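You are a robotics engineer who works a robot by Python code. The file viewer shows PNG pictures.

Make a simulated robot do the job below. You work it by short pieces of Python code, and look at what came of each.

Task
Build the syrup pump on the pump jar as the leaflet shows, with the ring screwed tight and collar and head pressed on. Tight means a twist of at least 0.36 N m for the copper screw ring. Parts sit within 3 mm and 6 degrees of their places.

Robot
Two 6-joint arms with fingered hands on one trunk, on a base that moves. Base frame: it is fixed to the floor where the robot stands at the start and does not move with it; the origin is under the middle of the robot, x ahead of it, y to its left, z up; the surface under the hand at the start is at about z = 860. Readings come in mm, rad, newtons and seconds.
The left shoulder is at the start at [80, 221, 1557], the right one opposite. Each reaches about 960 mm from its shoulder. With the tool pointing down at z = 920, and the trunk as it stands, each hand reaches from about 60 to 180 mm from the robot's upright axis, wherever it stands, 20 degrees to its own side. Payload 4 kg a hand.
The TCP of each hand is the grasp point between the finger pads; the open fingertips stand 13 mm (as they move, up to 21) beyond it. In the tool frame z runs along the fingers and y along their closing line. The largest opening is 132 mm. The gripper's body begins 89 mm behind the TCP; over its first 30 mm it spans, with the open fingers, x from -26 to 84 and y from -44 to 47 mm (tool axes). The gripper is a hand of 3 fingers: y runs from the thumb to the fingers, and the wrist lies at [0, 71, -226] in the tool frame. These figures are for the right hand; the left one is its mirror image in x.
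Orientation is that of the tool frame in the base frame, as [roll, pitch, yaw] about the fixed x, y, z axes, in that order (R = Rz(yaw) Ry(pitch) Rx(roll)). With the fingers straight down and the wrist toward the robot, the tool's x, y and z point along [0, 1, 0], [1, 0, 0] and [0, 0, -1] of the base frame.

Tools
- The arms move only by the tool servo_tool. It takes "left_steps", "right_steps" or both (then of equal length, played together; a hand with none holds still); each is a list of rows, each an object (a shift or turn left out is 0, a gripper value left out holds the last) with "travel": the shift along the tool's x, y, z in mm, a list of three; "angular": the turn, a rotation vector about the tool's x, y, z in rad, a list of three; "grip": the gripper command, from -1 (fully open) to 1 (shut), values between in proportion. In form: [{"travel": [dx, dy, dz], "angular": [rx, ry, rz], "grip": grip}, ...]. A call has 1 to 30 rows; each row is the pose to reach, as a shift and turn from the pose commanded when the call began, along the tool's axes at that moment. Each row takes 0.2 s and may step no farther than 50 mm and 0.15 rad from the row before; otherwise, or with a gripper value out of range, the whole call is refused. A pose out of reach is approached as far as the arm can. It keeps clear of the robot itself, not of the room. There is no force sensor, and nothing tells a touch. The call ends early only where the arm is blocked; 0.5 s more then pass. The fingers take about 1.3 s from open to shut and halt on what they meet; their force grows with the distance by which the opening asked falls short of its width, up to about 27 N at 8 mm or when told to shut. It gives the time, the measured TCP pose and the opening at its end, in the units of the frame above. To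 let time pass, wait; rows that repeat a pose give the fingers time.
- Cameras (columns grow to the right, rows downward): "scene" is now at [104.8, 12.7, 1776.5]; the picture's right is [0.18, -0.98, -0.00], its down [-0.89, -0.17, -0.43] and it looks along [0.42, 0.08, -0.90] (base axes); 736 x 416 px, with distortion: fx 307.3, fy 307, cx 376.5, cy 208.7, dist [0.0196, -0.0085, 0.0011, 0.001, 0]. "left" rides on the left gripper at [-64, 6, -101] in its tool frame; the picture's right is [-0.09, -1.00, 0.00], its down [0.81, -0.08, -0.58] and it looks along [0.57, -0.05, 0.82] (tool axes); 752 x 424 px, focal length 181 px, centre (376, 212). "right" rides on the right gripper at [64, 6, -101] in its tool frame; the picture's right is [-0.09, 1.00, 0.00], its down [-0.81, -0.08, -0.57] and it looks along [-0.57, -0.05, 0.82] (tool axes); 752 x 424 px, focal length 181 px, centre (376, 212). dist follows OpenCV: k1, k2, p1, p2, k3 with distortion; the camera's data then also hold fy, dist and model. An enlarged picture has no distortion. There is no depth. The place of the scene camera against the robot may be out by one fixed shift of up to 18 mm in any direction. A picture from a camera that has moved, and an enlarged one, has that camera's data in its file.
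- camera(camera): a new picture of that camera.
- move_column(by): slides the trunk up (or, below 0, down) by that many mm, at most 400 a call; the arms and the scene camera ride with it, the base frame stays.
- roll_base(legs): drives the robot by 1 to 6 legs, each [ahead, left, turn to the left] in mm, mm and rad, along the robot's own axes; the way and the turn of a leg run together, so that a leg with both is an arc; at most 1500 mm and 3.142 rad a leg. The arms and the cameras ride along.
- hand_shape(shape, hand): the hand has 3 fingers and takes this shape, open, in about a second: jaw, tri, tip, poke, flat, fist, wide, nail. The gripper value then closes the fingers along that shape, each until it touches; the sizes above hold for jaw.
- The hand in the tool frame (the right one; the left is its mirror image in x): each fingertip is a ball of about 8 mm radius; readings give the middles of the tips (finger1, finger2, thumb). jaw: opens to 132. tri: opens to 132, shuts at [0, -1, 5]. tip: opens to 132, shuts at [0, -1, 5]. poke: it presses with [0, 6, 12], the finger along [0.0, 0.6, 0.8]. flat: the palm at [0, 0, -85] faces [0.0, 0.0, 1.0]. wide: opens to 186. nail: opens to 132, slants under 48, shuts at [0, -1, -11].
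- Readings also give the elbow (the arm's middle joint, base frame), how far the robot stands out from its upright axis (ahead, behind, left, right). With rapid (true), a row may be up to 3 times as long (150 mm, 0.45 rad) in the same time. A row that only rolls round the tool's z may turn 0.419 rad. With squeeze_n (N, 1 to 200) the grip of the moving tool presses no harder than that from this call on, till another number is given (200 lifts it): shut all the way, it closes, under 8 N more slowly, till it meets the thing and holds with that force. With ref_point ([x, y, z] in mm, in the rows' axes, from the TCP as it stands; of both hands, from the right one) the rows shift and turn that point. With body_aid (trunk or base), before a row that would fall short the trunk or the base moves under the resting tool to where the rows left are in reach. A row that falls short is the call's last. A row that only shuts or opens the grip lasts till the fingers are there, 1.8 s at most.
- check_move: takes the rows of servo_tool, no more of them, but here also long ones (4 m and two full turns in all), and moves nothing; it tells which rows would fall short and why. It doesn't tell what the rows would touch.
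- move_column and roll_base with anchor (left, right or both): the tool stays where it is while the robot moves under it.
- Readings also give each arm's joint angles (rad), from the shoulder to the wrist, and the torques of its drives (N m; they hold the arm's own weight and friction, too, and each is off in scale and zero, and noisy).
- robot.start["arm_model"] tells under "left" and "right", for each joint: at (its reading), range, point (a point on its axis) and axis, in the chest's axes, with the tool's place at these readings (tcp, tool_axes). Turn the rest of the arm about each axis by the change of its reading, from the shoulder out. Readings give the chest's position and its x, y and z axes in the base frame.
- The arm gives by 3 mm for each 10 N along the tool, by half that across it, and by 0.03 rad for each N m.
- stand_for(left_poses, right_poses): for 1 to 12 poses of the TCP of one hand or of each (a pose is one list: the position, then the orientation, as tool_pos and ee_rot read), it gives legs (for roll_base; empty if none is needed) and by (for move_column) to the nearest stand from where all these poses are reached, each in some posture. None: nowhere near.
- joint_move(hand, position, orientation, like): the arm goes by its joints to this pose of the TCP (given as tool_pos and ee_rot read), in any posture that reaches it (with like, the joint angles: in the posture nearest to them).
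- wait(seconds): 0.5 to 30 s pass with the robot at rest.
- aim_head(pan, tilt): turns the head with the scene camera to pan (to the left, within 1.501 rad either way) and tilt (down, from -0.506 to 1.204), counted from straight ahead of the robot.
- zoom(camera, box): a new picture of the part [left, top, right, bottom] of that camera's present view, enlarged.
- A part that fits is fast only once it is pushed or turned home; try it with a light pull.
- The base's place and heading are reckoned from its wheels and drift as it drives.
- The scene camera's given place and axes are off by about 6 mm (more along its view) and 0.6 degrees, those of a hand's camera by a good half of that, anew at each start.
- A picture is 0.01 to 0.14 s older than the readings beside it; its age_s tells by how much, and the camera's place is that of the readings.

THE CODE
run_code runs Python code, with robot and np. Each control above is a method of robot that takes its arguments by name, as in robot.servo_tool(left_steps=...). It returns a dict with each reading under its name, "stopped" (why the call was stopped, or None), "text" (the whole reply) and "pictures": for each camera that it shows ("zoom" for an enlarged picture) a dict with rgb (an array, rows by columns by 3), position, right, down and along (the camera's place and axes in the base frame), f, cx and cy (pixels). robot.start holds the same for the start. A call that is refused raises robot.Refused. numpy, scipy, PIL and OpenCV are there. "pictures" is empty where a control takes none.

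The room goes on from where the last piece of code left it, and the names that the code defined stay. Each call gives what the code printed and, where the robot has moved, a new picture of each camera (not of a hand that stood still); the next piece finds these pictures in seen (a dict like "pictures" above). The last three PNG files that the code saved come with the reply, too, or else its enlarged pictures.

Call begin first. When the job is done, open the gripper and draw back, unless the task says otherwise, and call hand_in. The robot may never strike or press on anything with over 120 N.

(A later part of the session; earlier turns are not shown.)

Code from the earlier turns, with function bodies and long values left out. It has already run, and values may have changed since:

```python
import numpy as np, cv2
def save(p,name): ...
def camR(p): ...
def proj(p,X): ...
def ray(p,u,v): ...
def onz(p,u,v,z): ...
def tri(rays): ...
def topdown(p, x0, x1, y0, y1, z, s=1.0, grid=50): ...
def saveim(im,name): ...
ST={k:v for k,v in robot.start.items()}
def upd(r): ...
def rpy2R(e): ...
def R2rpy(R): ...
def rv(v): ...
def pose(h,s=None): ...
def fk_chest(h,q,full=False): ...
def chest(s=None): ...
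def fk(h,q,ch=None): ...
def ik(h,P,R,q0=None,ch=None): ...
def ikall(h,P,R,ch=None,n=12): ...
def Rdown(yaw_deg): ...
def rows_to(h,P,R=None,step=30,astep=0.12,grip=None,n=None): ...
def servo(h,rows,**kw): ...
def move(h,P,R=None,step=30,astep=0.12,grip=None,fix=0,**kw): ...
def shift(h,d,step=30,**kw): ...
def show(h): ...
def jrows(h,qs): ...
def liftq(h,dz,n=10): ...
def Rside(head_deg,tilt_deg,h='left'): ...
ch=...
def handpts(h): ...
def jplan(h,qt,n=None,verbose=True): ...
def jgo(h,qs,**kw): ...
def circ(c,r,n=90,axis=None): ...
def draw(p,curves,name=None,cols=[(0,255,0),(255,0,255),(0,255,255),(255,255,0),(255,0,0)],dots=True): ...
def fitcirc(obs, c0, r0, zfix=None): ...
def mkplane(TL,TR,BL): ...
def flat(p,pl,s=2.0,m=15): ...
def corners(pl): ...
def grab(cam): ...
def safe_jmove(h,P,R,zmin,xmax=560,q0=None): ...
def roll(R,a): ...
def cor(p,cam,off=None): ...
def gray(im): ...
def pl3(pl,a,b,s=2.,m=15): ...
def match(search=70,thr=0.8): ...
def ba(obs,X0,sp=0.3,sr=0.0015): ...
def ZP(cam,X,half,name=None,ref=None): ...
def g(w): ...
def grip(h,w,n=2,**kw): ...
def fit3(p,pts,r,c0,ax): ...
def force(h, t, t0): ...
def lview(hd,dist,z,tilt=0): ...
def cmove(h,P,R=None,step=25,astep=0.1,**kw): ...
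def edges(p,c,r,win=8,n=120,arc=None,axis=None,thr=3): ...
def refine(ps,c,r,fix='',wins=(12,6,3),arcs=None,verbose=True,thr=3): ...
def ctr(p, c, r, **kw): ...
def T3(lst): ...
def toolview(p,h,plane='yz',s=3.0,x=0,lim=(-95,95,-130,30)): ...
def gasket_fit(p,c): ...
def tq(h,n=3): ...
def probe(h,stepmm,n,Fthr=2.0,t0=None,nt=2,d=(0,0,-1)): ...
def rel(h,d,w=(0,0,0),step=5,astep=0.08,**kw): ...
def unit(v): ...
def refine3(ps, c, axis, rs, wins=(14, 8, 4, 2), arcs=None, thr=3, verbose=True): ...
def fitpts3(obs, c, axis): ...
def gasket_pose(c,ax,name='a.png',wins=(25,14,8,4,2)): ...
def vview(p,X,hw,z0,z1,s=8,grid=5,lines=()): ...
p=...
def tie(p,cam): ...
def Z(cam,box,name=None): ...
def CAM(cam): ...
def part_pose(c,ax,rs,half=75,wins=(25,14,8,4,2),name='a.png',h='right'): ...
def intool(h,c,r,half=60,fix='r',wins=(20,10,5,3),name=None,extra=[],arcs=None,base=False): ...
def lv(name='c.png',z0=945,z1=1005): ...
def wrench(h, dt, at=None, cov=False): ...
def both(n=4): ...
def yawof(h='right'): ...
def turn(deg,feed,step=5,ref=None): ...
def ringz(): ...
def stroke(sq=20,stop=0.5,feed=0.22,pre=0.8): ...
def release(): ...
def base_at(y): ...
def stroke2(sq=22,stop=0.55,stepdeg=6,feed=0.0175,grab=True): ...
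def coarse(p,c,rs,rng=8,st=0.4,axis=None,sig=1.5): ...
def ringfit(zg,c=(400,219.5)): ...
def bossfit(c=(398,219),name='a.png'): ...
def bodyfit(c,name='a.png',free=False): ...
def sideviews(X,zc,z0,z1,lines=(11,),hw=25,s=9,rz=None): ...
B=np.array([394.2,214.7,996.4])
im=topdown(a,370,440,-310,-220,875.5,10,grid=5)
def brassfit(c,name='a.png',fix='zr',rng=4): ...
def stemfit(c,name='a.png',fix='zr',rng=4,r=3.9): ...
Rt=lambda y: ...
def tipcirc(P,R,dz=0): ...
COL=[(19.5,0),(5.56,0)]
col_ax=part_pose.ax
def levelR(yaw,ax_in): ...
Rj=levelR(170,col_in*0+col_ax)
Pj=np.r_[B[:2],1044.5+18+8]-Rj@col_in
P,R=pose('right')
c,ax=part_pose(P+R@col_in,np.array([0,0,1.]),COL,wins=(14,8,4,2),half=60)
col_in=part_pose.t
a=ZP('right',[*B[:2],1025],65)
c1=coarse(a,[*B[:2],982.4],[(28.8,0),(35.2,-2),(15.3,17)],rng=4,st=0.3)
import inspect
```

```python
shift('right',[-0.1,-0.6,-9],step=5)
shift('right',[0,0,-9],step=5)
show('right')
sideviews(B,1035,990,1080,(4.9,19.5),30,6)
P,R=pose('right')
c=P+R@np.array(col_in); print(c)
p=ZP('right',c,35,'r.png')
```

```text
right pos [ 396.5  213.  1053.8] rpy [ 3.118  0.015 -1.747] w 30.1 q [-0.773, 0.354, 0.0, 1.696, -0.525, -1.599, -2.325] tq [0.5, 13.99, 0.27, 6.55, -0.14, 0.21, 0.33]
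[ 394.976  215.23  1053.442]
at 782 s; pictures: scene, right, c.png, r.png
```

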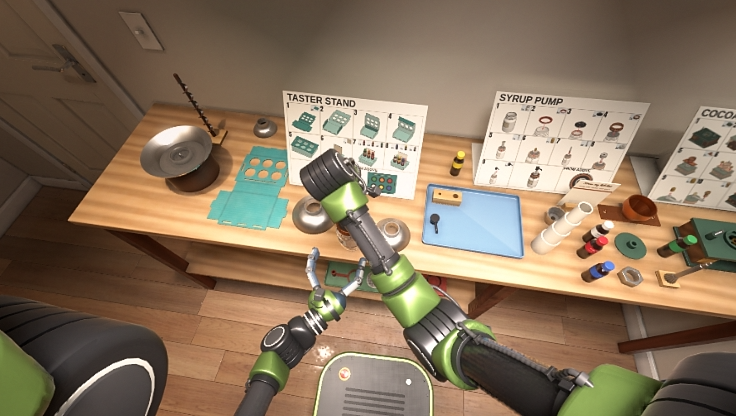

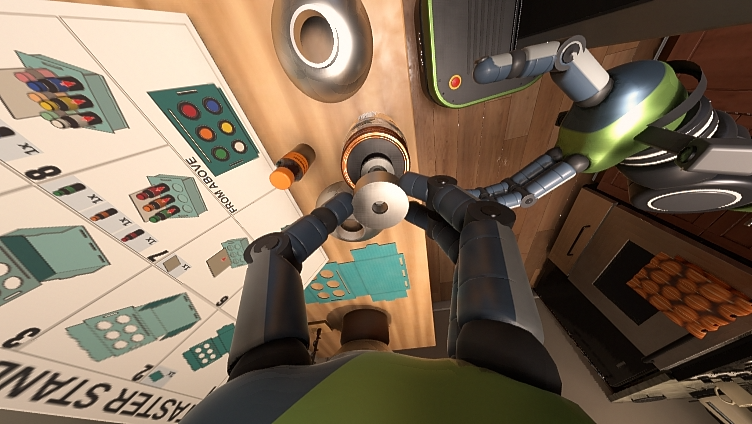

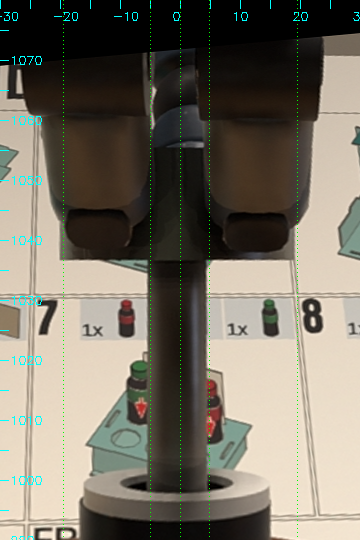

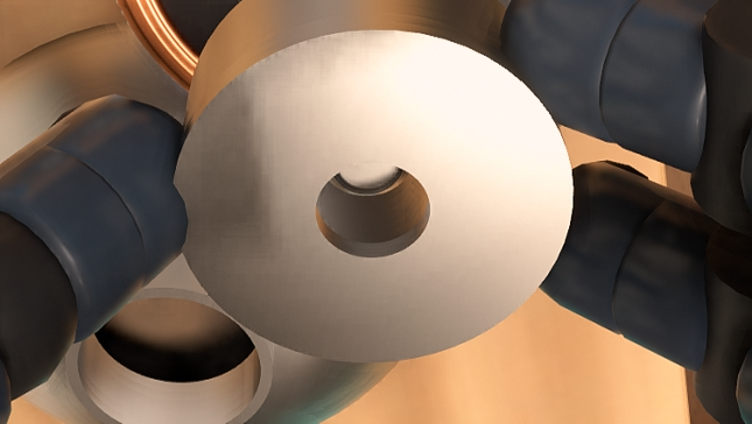

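```python
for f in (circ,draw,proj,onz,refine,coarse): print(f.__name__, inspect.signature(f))
p=ZP('right',c,18)
ch=onz(p,(376,212),1053.4); print(ch)
im=topdown(p,380,410,200,230,1053.4,20,5); saveim(im,'a.png')
im=topdown(p,380,410,200,230,1044.5,20,5); saveim(im,'b.png')
```

```text
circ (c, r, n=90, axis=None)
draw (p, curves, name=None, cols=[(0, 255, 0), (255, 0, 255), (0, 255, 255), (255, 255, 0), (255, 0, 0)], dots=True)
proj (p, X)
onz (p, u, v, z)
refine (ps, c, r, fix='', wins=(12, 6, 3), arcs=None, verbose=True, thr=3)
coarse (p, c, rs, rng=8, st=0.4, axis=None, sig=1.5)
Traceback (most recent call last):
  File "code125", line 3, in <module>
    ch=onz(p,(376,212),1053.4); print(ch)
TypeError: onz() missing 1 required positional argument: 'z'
at 782 s; pictures: 1549_zoom.png
```

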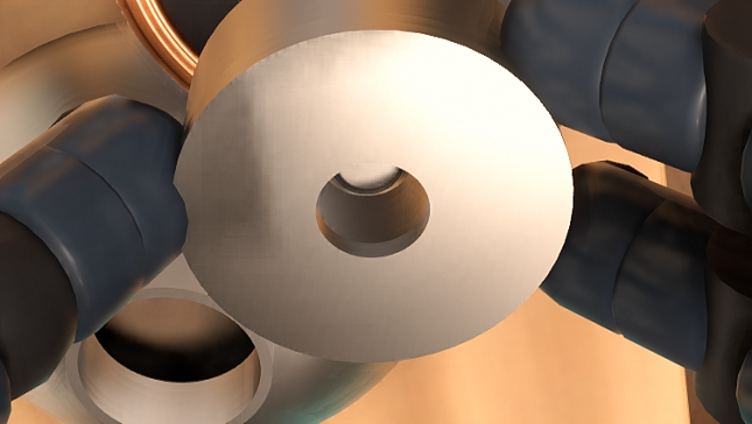

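```python
ch=onz(p,373,211,1053.4); print(ch)
draw(p,[circ(ch,5.56),circ([ch[0],ch[1],1044.5],4.9),circ([ch[0],ch[1],1044.5],3.4),circ(ch,19.5)],'a.png')
im=topdown(p,380,410,200,230,1044.5,20,5); saveim(im,'b.png')
```

```text
[ 395.238  215.07  1053.4  ]
at 782 s; pictures: a.png, b.png
```

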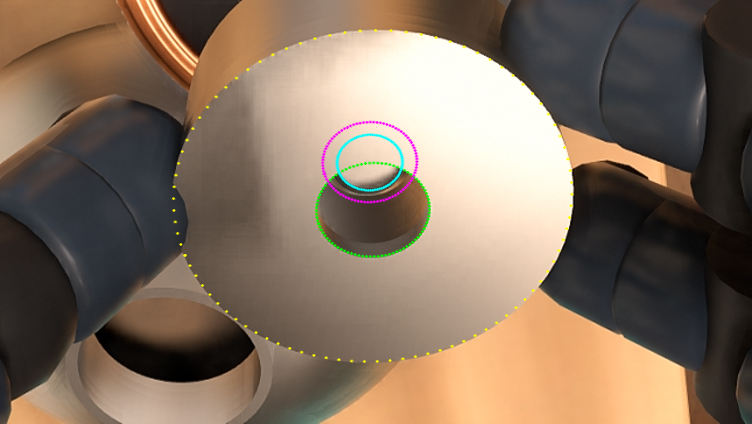

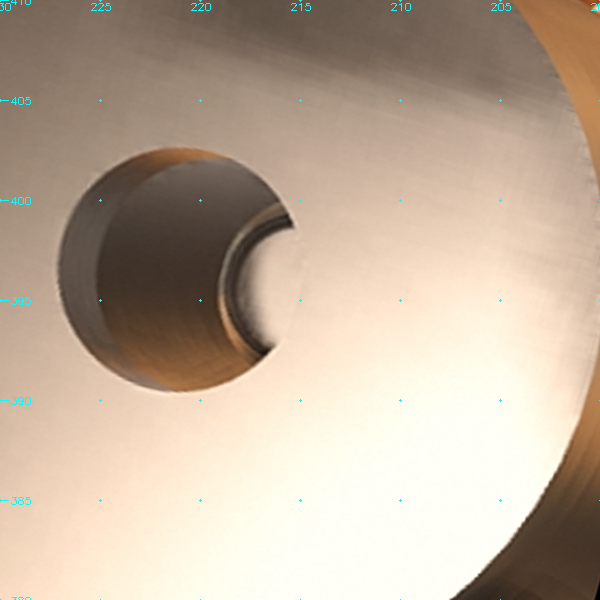

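```python
shift('right',[0,-0.3,0],step=5)
r=probe('right',2,8,2.5)
show('right')
sideviews(B,1030,990,1070,(4.9,19.5),30,6)
P,R=pose('right')
c=P+R@np.array(col_in); print(c)
p=ZP('right',c,35,'r.png')
```

```text
2.0 [396.0, 213.2, 1051.6] [-0.6 -0.3  0.8]
  4.0 [394.9, 213.0, 1051.5] [-0.4 -0.   0.7]
  6.0 [394.1, 213.1, 1048.1] [ 0.3  0.  -0.4]
  8.0 [395.0, 212.4, 1046.4] [-0.5 -0.2  1.2]
  10.0 [394.2, 212.3, 1044.7] [-0.4 -0.3  0.7]
  12.0 [394.1, 214.7, 1042.6] [-0.3 -0.3  0.3]
  14.0 [394.5, 213.8, 1039.2] [-0.3  0.   0.8]
  16.0 [395.2, 214.2, 1038.7] [-0.5 -0.3  0.8]
right pos [ 395.2  214.2 1038.7] rpy [ 3.118  0.015 -1.747] w 30.1 q [-0.773, 0.34, 0.0, 1.669, -0.525, -1.562, -2.304] tq [0.24, 14.3, 0.45, 6.7, -0.02, 0.04, 0.34]
[ 393.676  216.43  1038.342]
at 793 s; pictures: scene, right, c.png, r.png
```

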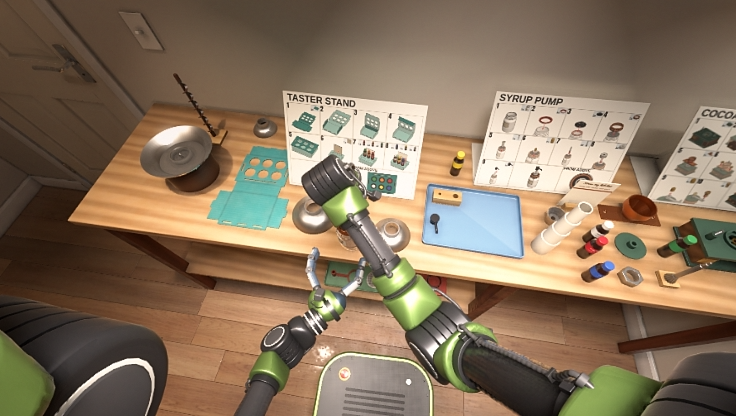

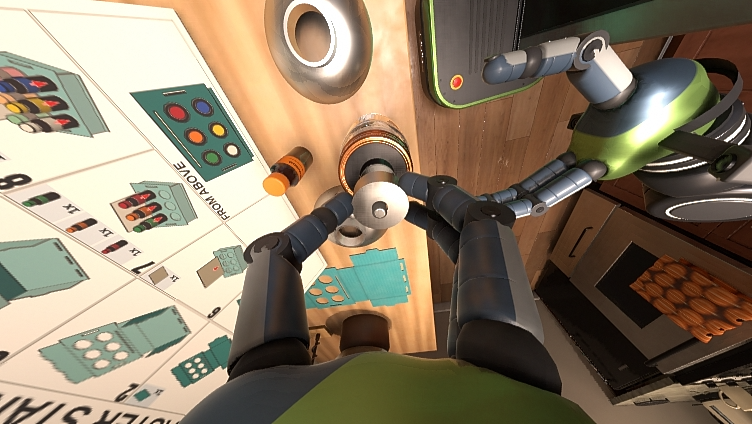

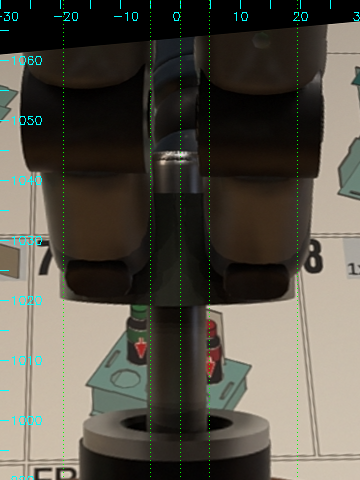

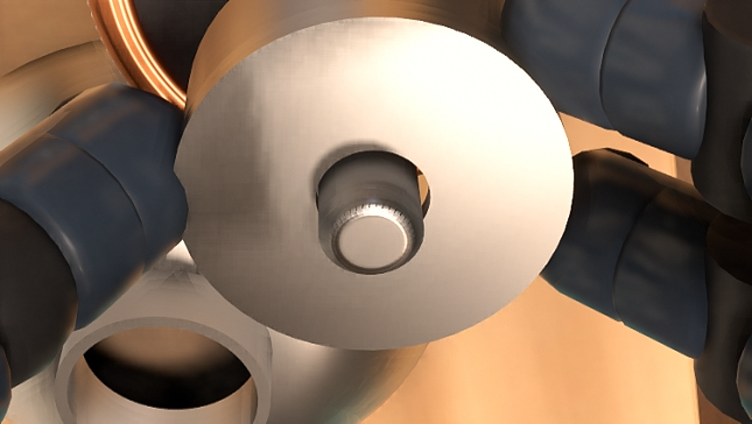

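```python
shift('right',[0.3,0,-8],step=4)
r=probe('right',2,6,2.5)
show('right')
sideviews(B,1015,975,1055,(4.9,15.9,19.5),30,7)
P,R=pose('right')
c=P+R@np.array(col_in); print(c)
p=ZP('right',c,35,'r.png')
```

```text
2.0 [394.4, 212.4, 1028.0] [-0.   0.1  0.2]
  4.0 [394.5, 213.5, 1025.1] [0.1 0.3 0. ]
  6.0 [395.6, 213.4, 1024.3] [-0.2 -0.   0.5]
  8.0 [395.2, 212.4, 1022.2] [-0.1  0.1 -0.2]
  10.0 [395.6, 213.6, 1019.6] [-0.1  0.1  0.3]
  12.0 [395.4, 214.1, 1019.1] [-0.2  0.1  0.5]
right pos [ 395.4  214.1 1019.1] rpy [ 3.118  0.015 -1.747] w 29.1 q [-0.777, 0.323, 0.0, 1.632, -0.527, -1.517, -2.274] tq [0.74, 14.02, 0.37, 6.53, -0.07, 0.0, 0.24]
[ 393.876  216.33  1018.742]
at 801 s; pictures: scene, right, c.png, r.png
```

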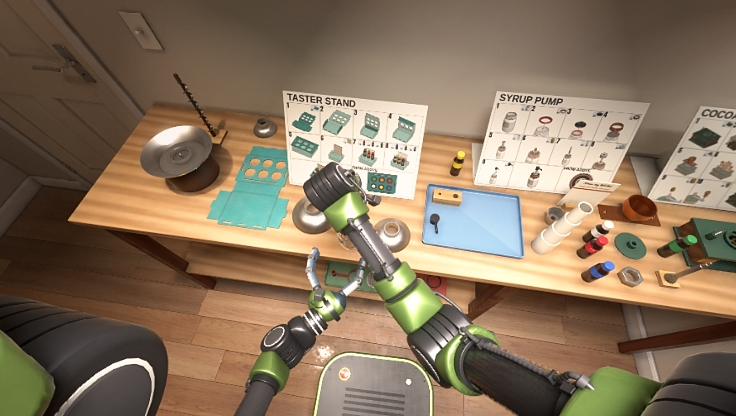

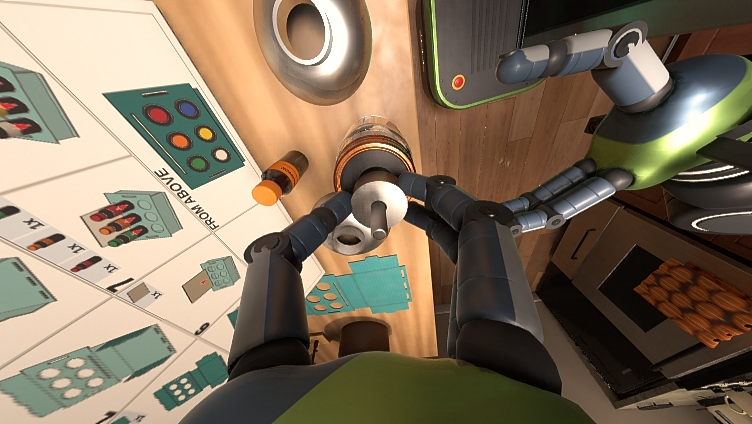

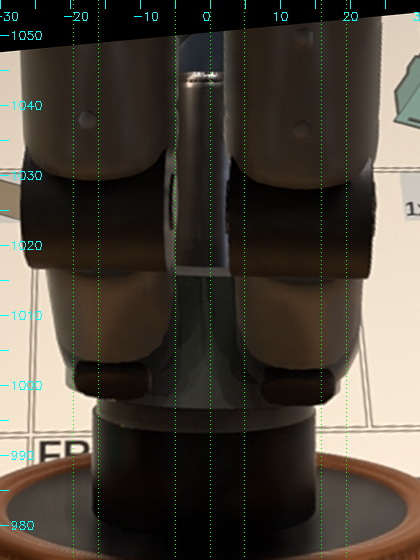

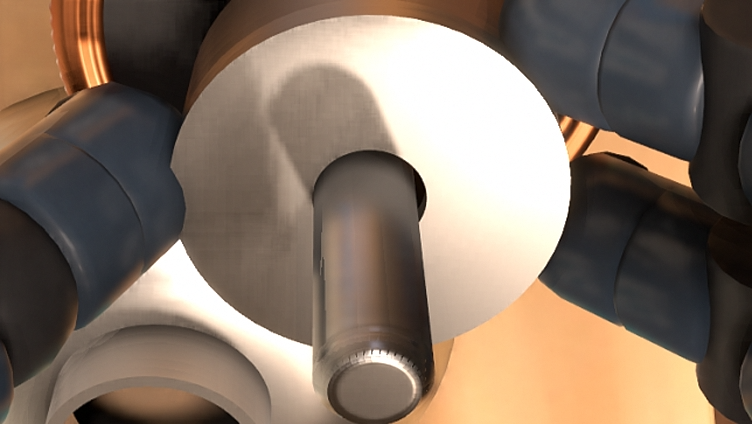

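```python
shift('right',[0.5,0,0],step=4)
t0=tq('right',4)
r=probe('right',1.5,10,3.0,t0=t0)
show('right')
sideviews(B,1015,975,1055,(4.9,15.9,19.5),30,7)
P,R=pose('right')
c=P+R@np.array(col_in); print(c)
p=ZP('right',c,35,'r.png')
```

```text
1.5 [394.9, 213.9, 1016.8] [-0.1 -0.3 -0.2]
  3.0 [395.3, 214.3, 1015.3] [-0.4  0.1  0.2]
  4.5 [394.5, 213.7, 1014.6] [-0.1 -0.2  0.6]
  6.0 [395.1, 213.8, 1014.0] [-0.3 -0.4  3.5]
right pos [ 395.1  213.8 1014. ] rpy [ 3.118  0.015 -1.748] w 29.1 q [-0.777, 0.323, 0.0, 1.62, -0.529, -1.504, -2.267] tq [0.37, 12.19, 0.43, 5.35, 0.16, -0.14, 0.28]
[ 393.579  216.032 1013.642]
at 807 s; pictures: scene, right, c.png, r.png
```

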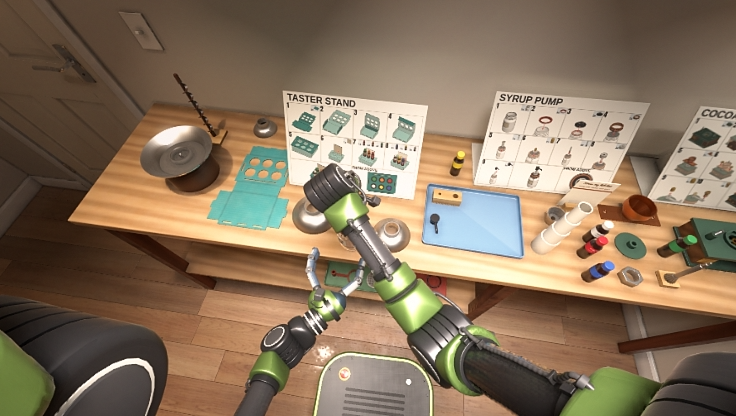

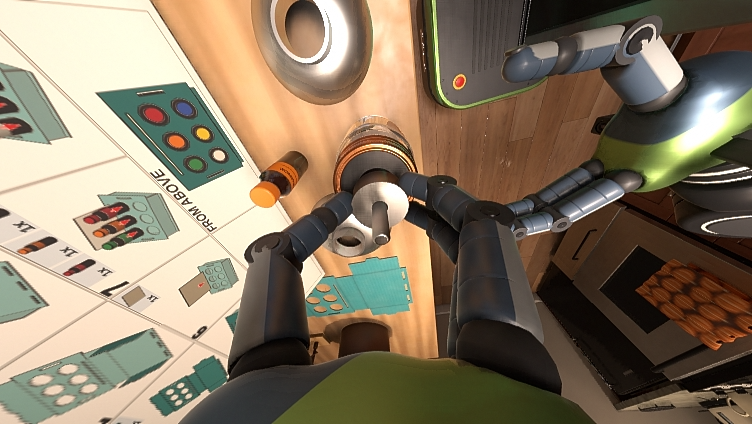

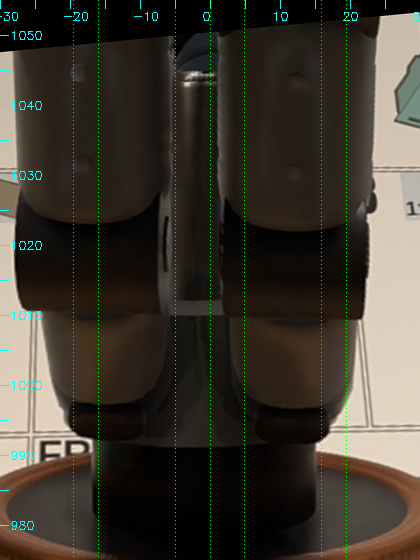

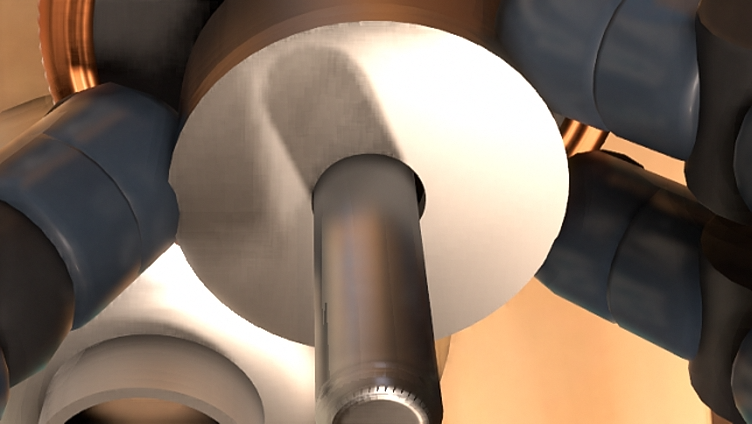

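```python
shift('right',[0,-0.6,1.5],step=4)
servo('right',[{'grip':1}]*4,squeeze_n=15)
show('right')
t0=tq('right',4)
r=probe('right',1.0,8,8.0,t0=t0)
show('right')
sideviews(B,1015,975,1055,(4.9,15.9,19.5),30,7)
P,R=pose('right')
c=P+R@np.array(col_in); print(c)
p=ZP('right',c,35,'r.png')
```

```text
right pos [ 395.2  213.4 1014.2] rpy [ 3.118  0.016 -1.746] w 29.6 q [-0.775, 0.323, 0.0, 1.62, -0.529, -1.506, -2.269] tq [0.62, 13.88, -0.35, 6.19, 0.07, 0.04, 0.27]
  1.0 [395.7, 213.1, 1012.4] [-0.   0.1  0.6]
  2.0 [395.2, 214.2, 1011.5] [ 0.1  0.1 -0.6]
  3.0 [394.9, 213.0, 1009.9] [ 0.2 -0.3 -0.9]
  4.0 [395.0, 213.0, 1010.2] [ 0.9 -0.1 -0. ]
  5.0 [395.1, 212.6, 1009.2] [ 0.4  0.1 -0. ]
  6.0 [394.9, 211.6, 1007.2] [-0.1  0.4  0.1]
  7.0 [395.7, 213.1, 1007.6] [-0.4  0.1  1.1]
  8.0 [393.8, 213.0, 1006.0] [0.3 0.6 3.2]
right pos [ 393.8  213.  1006. ] rpy [ 3.119  0.015 -1.748] w 27.2 q [-0.773, 0.316, 0.0, 1.606, -0.527, -1.489, -2.26] tq [0.46, 12.45, -0.09, 5.17, -0.05, -0.17, 0.27]
[ 392.279  215.232 1005.64 ]
at 819 s; pictures: scene, right, c.png, r.png
```

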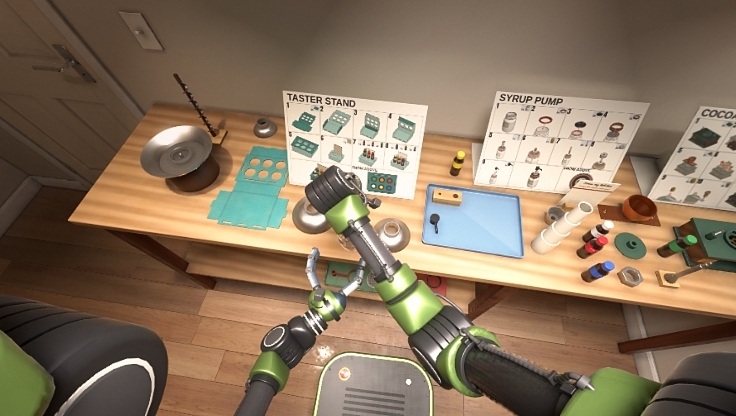

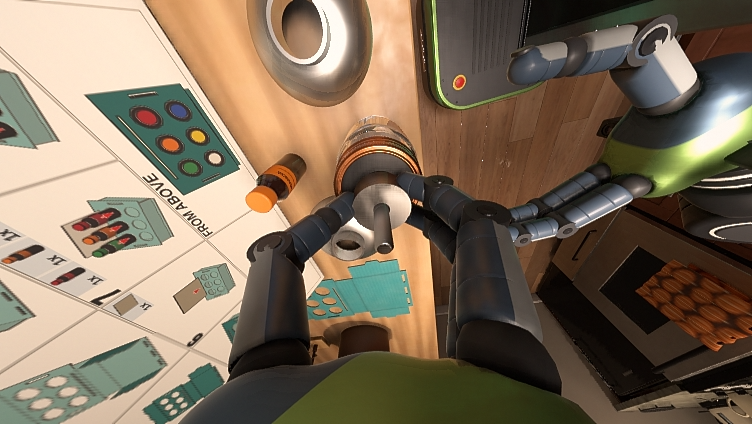

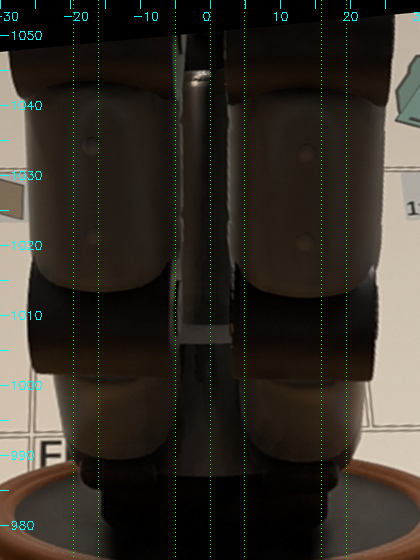

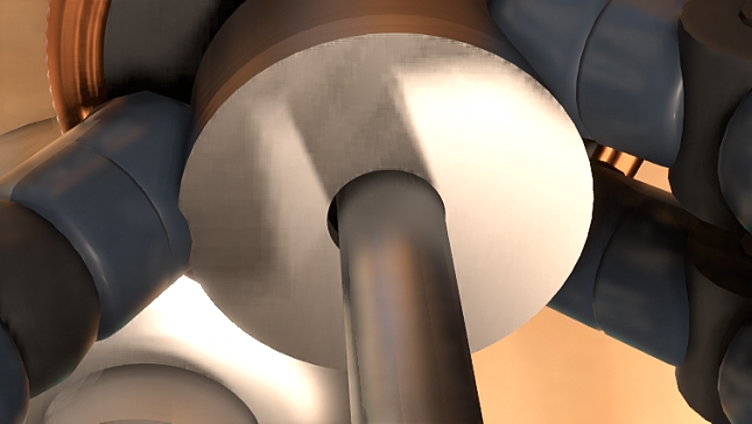

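```python
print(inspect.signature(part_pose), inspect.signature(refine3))
P,R=pose('right')
c0=np.array([394.0,214.5,1008.5])
p=ZP('right',c0,35)
cc=coarse(p,c0,[(19.5,0)],3,0.3); print(cc)
res=refine([p],cc if len(cc)==3 else cc[0],19.5,fix='r',wins=(8,4,3)); print(res)
```

```text
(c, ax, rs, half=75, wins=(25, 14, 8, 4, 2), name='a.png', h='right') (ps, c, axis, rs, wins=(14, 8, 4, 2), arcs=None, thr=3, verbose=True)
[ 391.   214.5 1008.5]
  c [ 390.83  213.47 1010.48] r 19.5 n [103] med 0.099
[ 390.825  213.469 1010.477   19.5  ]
at 822 s; pictures: 1640_zoom.png
```

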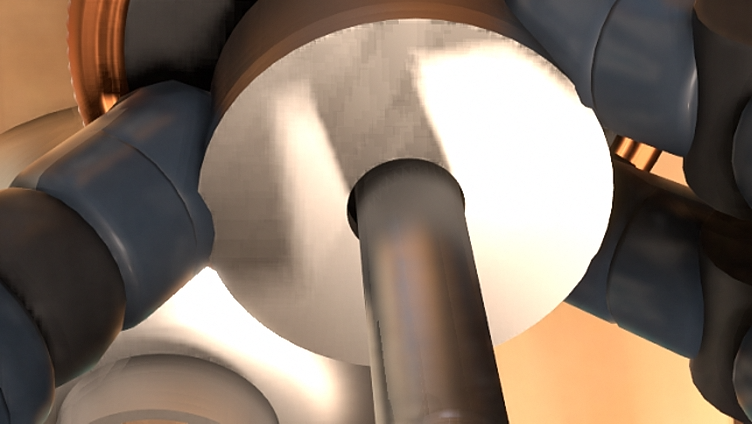

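```python
r=part_pose(res[:3],np.array([0,0,1.]),COL,half=35,wins=(8,4,3,2),name='a.png'); print(r, part_pose.ax)
sideviews(B,960,860,1055,(4.9,15.9,39),50,3)
p=Z('scene',[290,170,430,270],'s.png')
```

```text
c [ 391.11  214.42 1009.61] axis [-0.013  0.027  1.   ] tilt 1.7 med 0.02
  in tool [-1.4   3.36 -3.54] [-0.039  0.041 -0.998]
(array([ 391.11 ,  214.415, 1009.609]), array([-0.013,  0.027,  1.   ])) [-0.039  0.041 -0.998]
at 825 s; pictures: a.png, c.png, s.png
```

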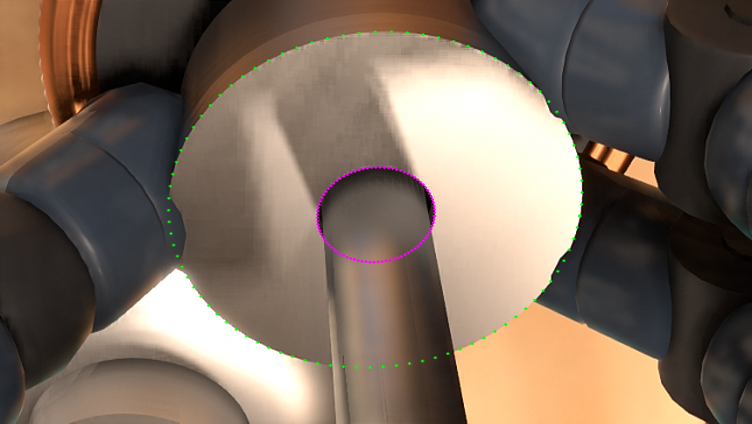

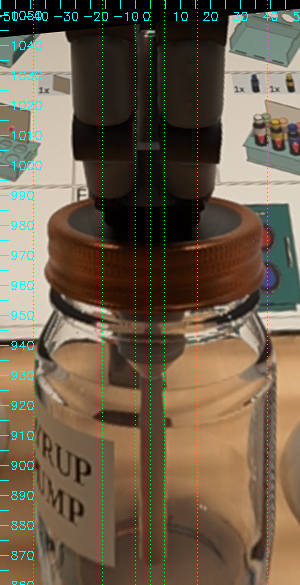

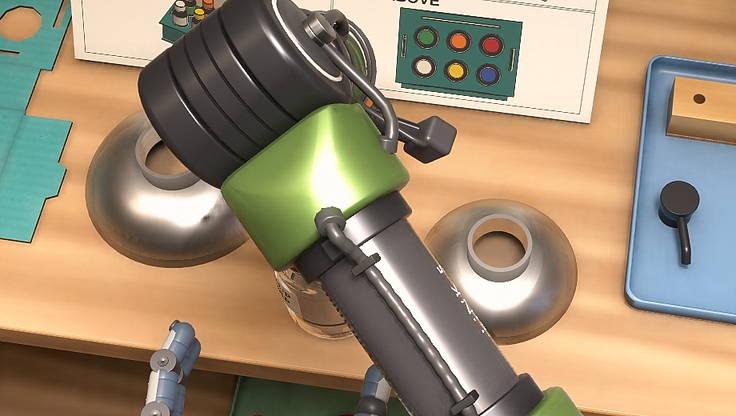

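```python
shift('right',[0.5,0,1.0],step=4)
grip('right',36,3)
grip('right',48,3)
shift('right',[0,0,22],step=8)
show('right')
r=part_pose(np.array([394,214.4,1009.6]),np.array([0,0,1.]),COL,half=35,wins=(25,14,8,4,2),name='a.png')
sideviews(B,1015,975,1055,(4.9,15.9,19.5),30,7)
```

```text
right width 34.8 tips [[11.4, 25.2, 7.0], [-12.2, 25.0, 5.1], [-0.1, -25.5, 3.5]]
right width 47.7 tips [[11.5, 32.5, 5.7], [-12.6, 31.3, 5.2], [-0.1, -32.6, 4.4]]
right pos [ 394.2  211.9 1029.5] rpy [ 3.12   0.017 -1.748] w 47.9 q [-0.775, 0.332, 0.0, 1.655, -0.527, -1.543, -2.29] tq [1.19, 14.54, 0.59, 6.52, -0.02, -0.03, 0.28]
  c [ 391.94  211.78 1007.77] axis [-0.122 -0.663  0.739] tilt 42.4 med 0.056
  in tool [ 0.86  2.01 21.44] [ 0.662  0.019 -0.749]
at 832 s; pictures: scene, right, a.png, c.png
```

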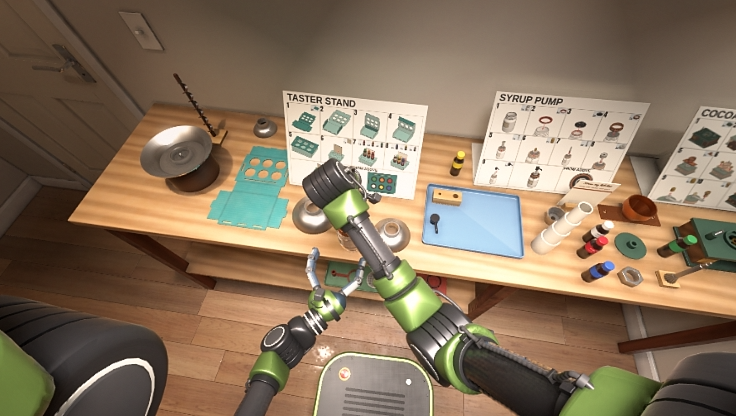

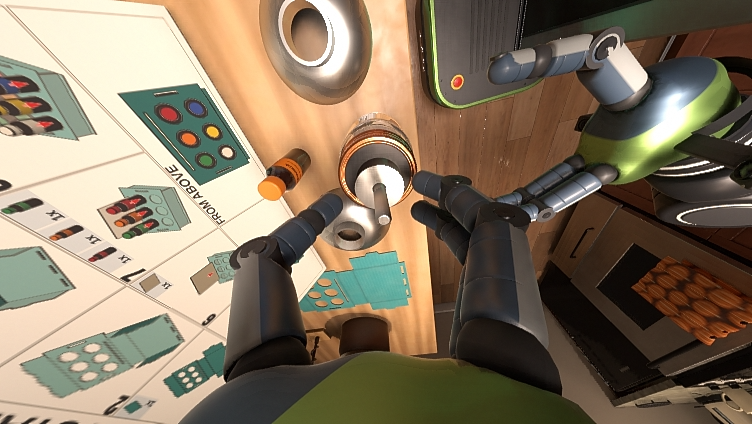

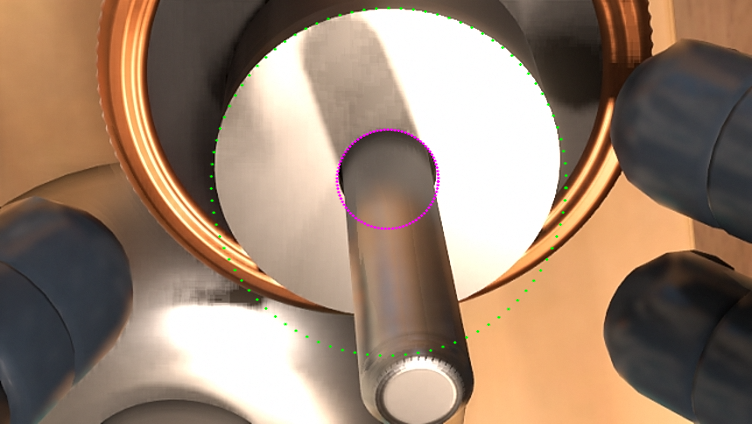

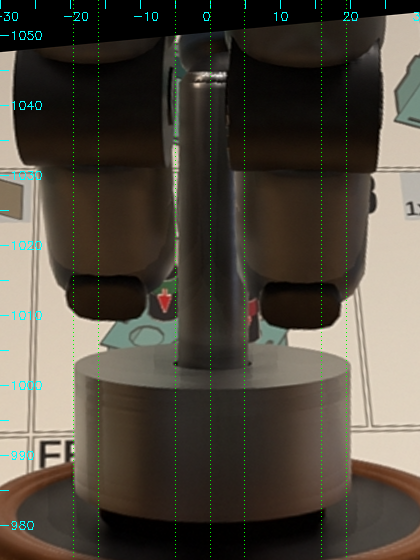

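```python
c0=np.array([393.5,213.5,1003.])
p=ZP('right',c0,35)
cc=coarse(p,c0,[(19.5,0)],3,0.3); print(cc)
res=refine([p],cc,19.5,fix='r',wins=(8,4,3)); print(res)
draw(p,[circ(res[:3],19.5)],'a.png')
P,R=pose('right'); print(R.T@(res[:3]-P))
pl=ZP('left',[*B[:2],995],35)
A=vview(pl,B,26,975,1010,14,lines=(4.9,15.9,19.5)); saveim(A,'before.png'); A_before=A; pl_before=pl
```

```text
[ 392.3  213.8 1003. ]
  c [ 392.26  213.46 1003.63] r 19.5 n [108] med 0.027
[ 392.257  213.464 1003.627   19.5  ]
[-0.757  1.629 25.931]
at 832 s; pictures: a.png, before.png
```

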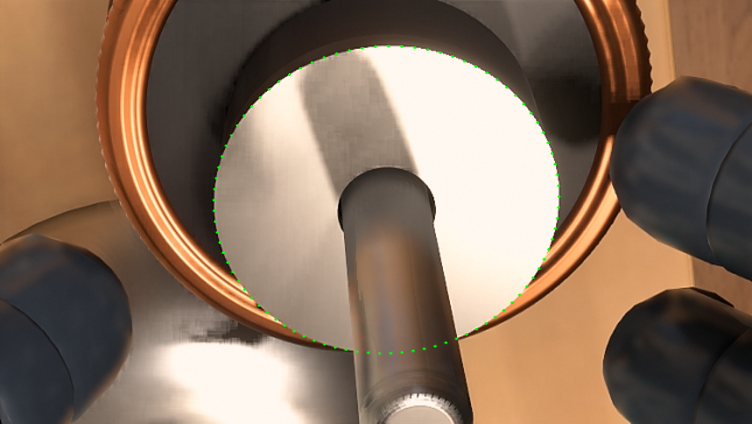

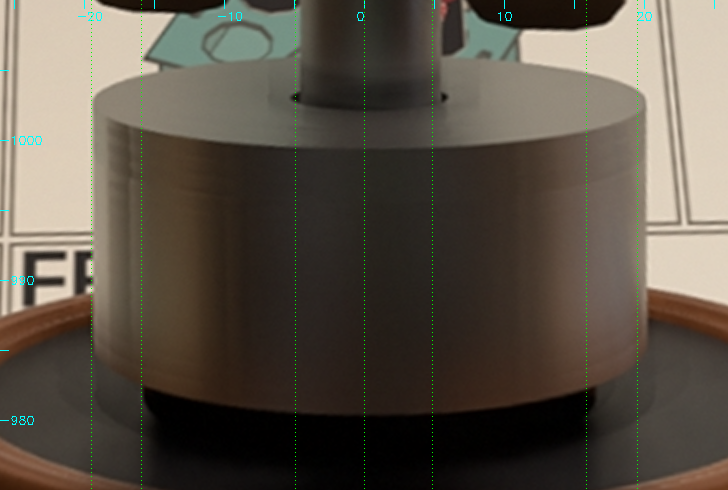

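```python
P,R=pose('right')
Rn=Rdown(170)
cs=res[:3].copy()
Pn=np.array([cs[0],cs[1],1026.0])-Rn@np.array([0,2.5,0])
print(P,Pn)
move('right',Pn,Rn,step=3,astep=0.02)
grip('right',24,2,squeeze_n=4)
grip('right',13,3)
show('right')
p=ZP('right',cs,35)
cc=coarse(p,cs,[(19.5,0)],3,0.3); print(cc)
P,R=pose('right'); print(R.T@(cc-P))
saveim(p['rgb'],'a.png')
sideviews(B,1015,975,1055,(4.9,15.9,19.5),30,7)
```

```text
[ 394.2  211.9 1029.5] [ 394.719  213.03  1026.   ]
right width 22.5 tips [[12.6, 19.8, 5.8], [-12.1, 19.8, 4.9], [-0.3, -20.9, 5.1]]
right width 11.8 tips [[11.7, 14.6, 4.3], [-12.3, 14.4, 6.2], [-0.6, -15.2, 3.4]]
right pos [ 394.2  213.3 1025. ] rpy [-3.141  0.003 -1.748] w 11.8 q [-0.789, 0.33, 0.0, 1.641, -0.557, -1.527, -2.279] tq [0.52, 13.99, 1.05, 5.79, -0.07, -0.01, 0.3]
[ 391.357  213.764 1003.627]
[ 0.109  2.893 21.371]
at 836 s; pictures: scene, right, a.png, c.png
```

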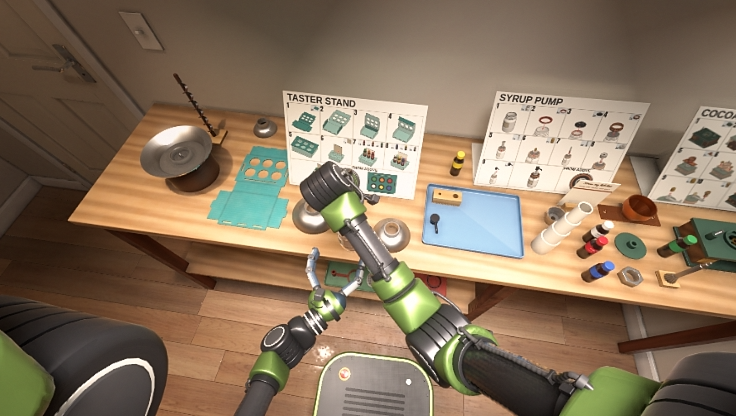

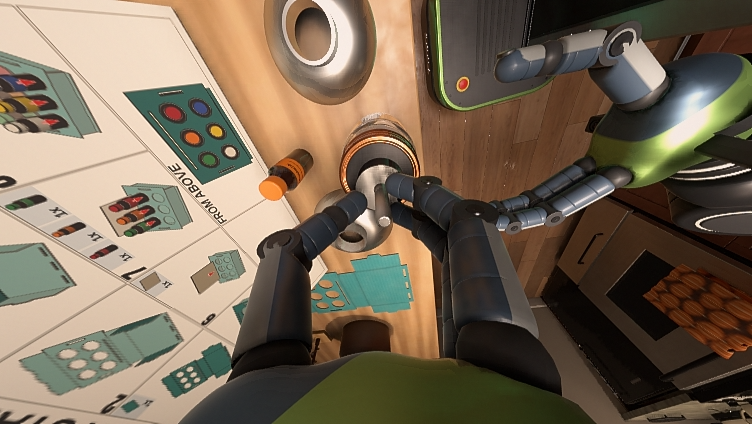

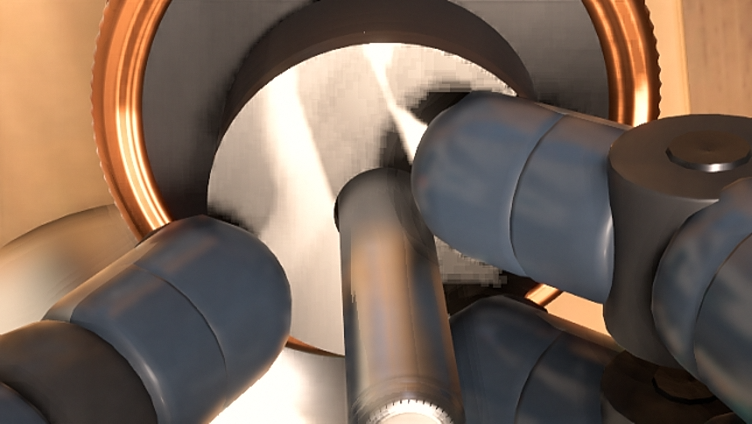

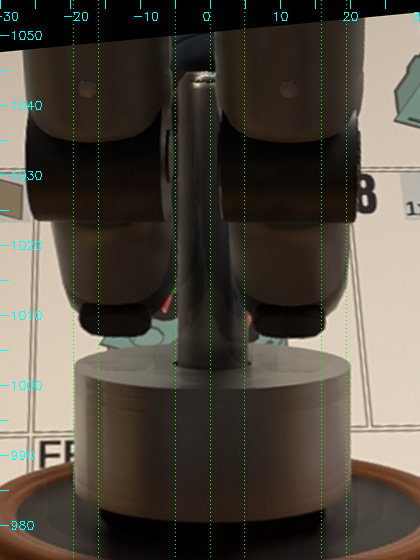

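```python
grip('right',7.5,3)
shift('right',[0,-0.6,-2],step=2)
t0=tq('right',4)
r=probe('right',1.0,12,10.0,t0=t0)
show('right')
pl=ZP('left',[*B[:2],995],35)
A=vview(pl,B,26,975,1020,14,lines=(4.9,15.9,19.5)); saveim(A,'c.png')
p=ZP('right',cs,35,'a.png')
```

```text
right width 7.1 tips [[12.1, 11.2, 5.2], [-12.3, 11.3, 4.2], [-0.3, -12.0, 4.5]]
  1.0 [394.9, 213.6, 1022.1] [-0.3 -0.2  0.7]
  2.0 [395.4, 213.5, 1022.2] [-0.4 -0.1  1.3]
  3.0 [394.9, 214.0, 1019.4] [-0.3 -0.1  0.6]
  4.0 [395.9, 213.4, 1018.9] [-0.  -0.2  0.8]
  5.0 [396.0, 213.7, 1018.7] [ 0.3 -1.3  2.6]
  6.0 [396.1, 214.4, 1018.9] [-0.3 -1.6  4.5]
  7.0 [396.3, 214.1, 1019.2] [-0.7 -1.4  7.1]
  8.0 [396.3, 214.1, 1019.1] [-0.8 -1.3  9.7]
  9.0 [396.3, 214.0, 1019.1] [-0.9 -1.4 11. ]
right pos [ 396.3  214.  1019.1] rpy [-3.134  0.006 -1.747] w 7.2 q [-0.787, 0.325, 0.0, 1.625, -0.56, -1.506, -2.269] tq [0.61, 8.95, 0.13, 2.54, 0.68, -0.16, 0.34]
at 849 s; pictures: scene, right, c.png, a.png
```

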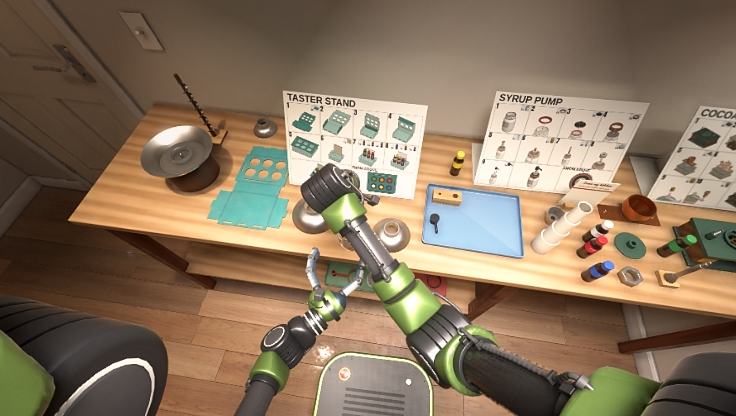

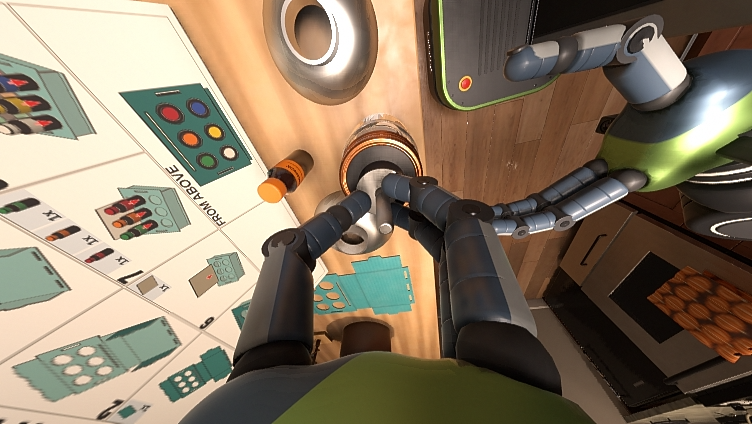

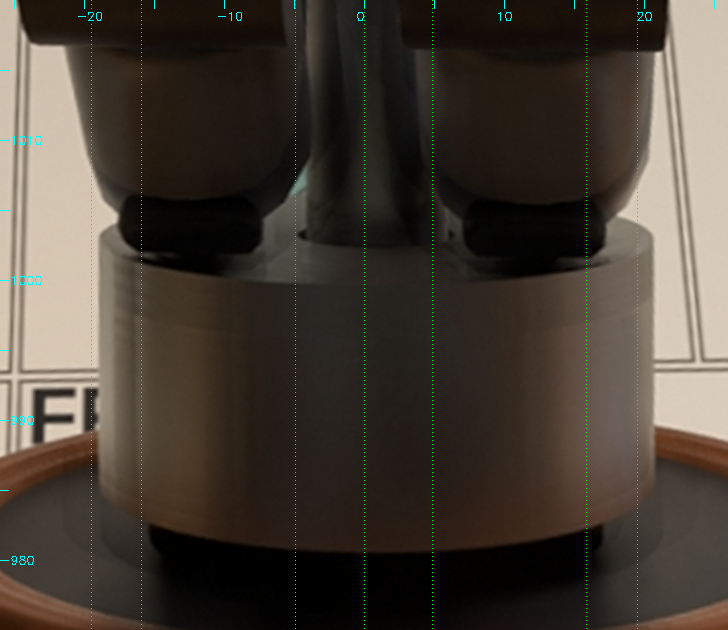

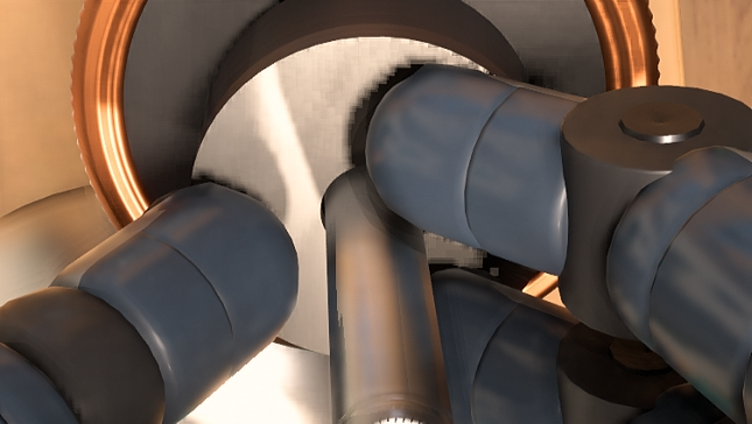

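```python
r=probe('right',1.0,12,28.0,t0=t0)
show('right')
pl=ZP('left',[*B[:2],995],35)
A=vview(pl,B,26,975,1020,14,lines=(4.9,15.9,19.5)); saveim(A,'c.png')
p=ZP('right',cs,35,'a.png')
```

```text
1.0 [397.2, 213.1, 1017.8] [-0.4 -0.5 10.6]
  2.0 [397.4, 213.1, 1017.7] [-1.2 -1.6 13.3]
  3.0 [397.2, 213.2, 1017.7] [ 0.  -1.3 13. ]
  4.0 [397.1, 213.2, 1017.6] [ 0.2 -1.7 14.5]
  5.0 [397.1, 213.2, 1017.6] [ 0.2 -1.9 16.2]
  6.0 [397.3, 213.3, 1017.5] [-1.1 -2.6 18.7]
  7.0 [397.2, 213.3, 1017.4] [-0.7 -2.5 20.5]
  8.0 [397.4, 213.4, 1017.4] [-1.6 -3.1 23.1]
  9.0 [397.2, 213.4, 1017.3] [-1.2 -3.  24.5]
  10.0 [397.4, 213.2, 1017.9] [-2.1 -2.2 26.7]
  11.0 [397.2, 213.4, 1017.9] [-1.2 -3.3 28.1]
right pos [ 397.2  213.4 1017.9] rpy [-3.126  0.008 -1.746] w 11.0 q [-0.787, 0.325, 0.0, 1.616, -0.565, -1.494, -2.262] tq [-0.06, 0.06, 0.4, -3.77, 1.96, -0.78, 0.62]
at 859 s; pictures: scene, right, c.png, a.png
```

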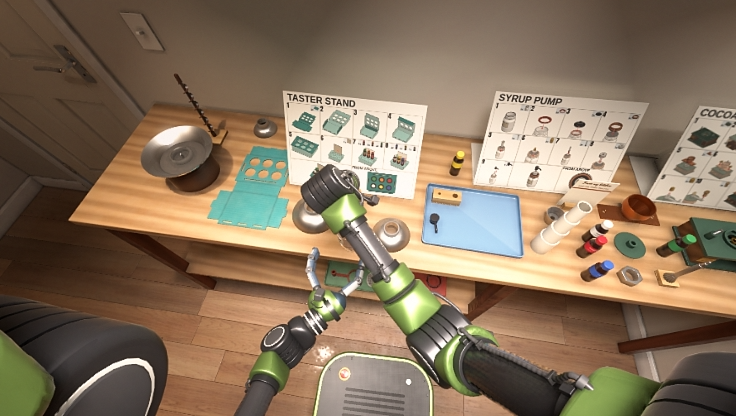

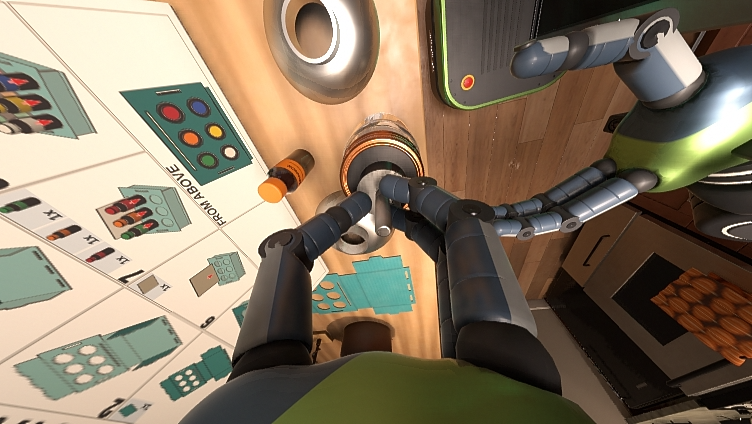

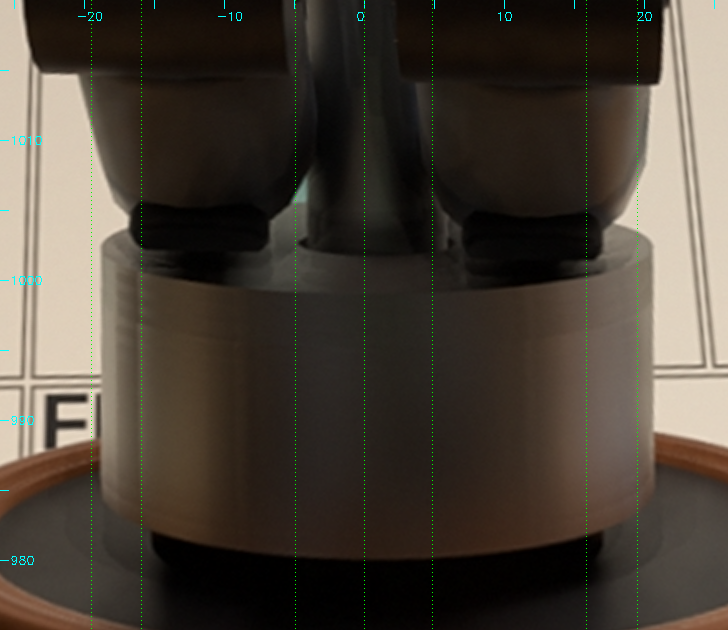

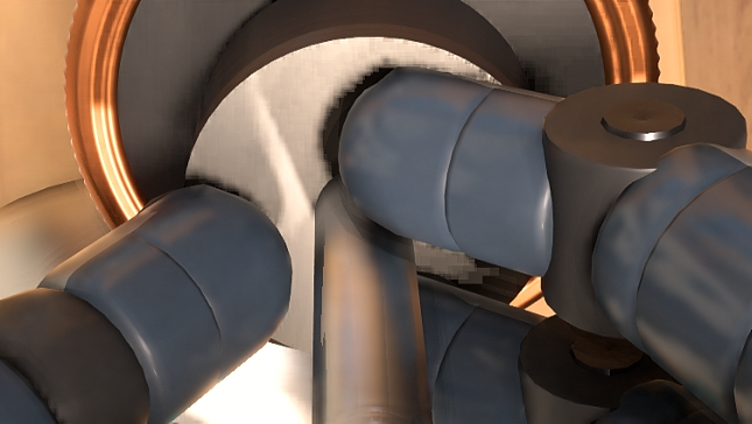

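```python
shift('right',[0,0,20],step=2.5)
show('right')
grip('right',24,2); grip('right',48,3)
pl=ZP('left',[*B[:2],995],35)
A=vview(pl,B,26,975,1010,14,lines=(4.9,15.9,19.5)); saveim(np.vstack([A_before,A]),'c.png')
p=ZP('right',cs,35)
cc=coarse(p,cs,[(19.5,0)],3,0.3)
res=refine([p],cc,19.5,fix='r',wins=(8,4,3))
P,R=pose('right'); print(P,R.T@(res[:3]-P))
draw(p,[circ(res[:3],19.5)],'a.png')
```

```text
right pos [ 395.2  214.  1022.7] rpy [-3.14   0.003 -1.747] w 8.5 q [-0.787, 0.328, 0.0, 1.635, -0.555, -1.52, -2.278] tq [1.03, 14.33, 0.63, 6.02, -0.12, -0.04, 0.21]
right width 24.4 tips [[11.9, 19.5, 5.3], [-12.0, 19.5, 5.3], [0.5, -20.9, 3.8]]
right width 47.9 tips [[11.8, 31.9, 5.9], [-12.0, 31.7, 4.3], [0.4, -33.4, 4.7]]
  c [ 391.81  213.63 1003.89] r 19.5 n [108] med 0.022
[ 395.4  213.9 1022.5] [ 0.955  3.476 18.612]
at 863 s; pictures: scene, right, c.png, a.png
```

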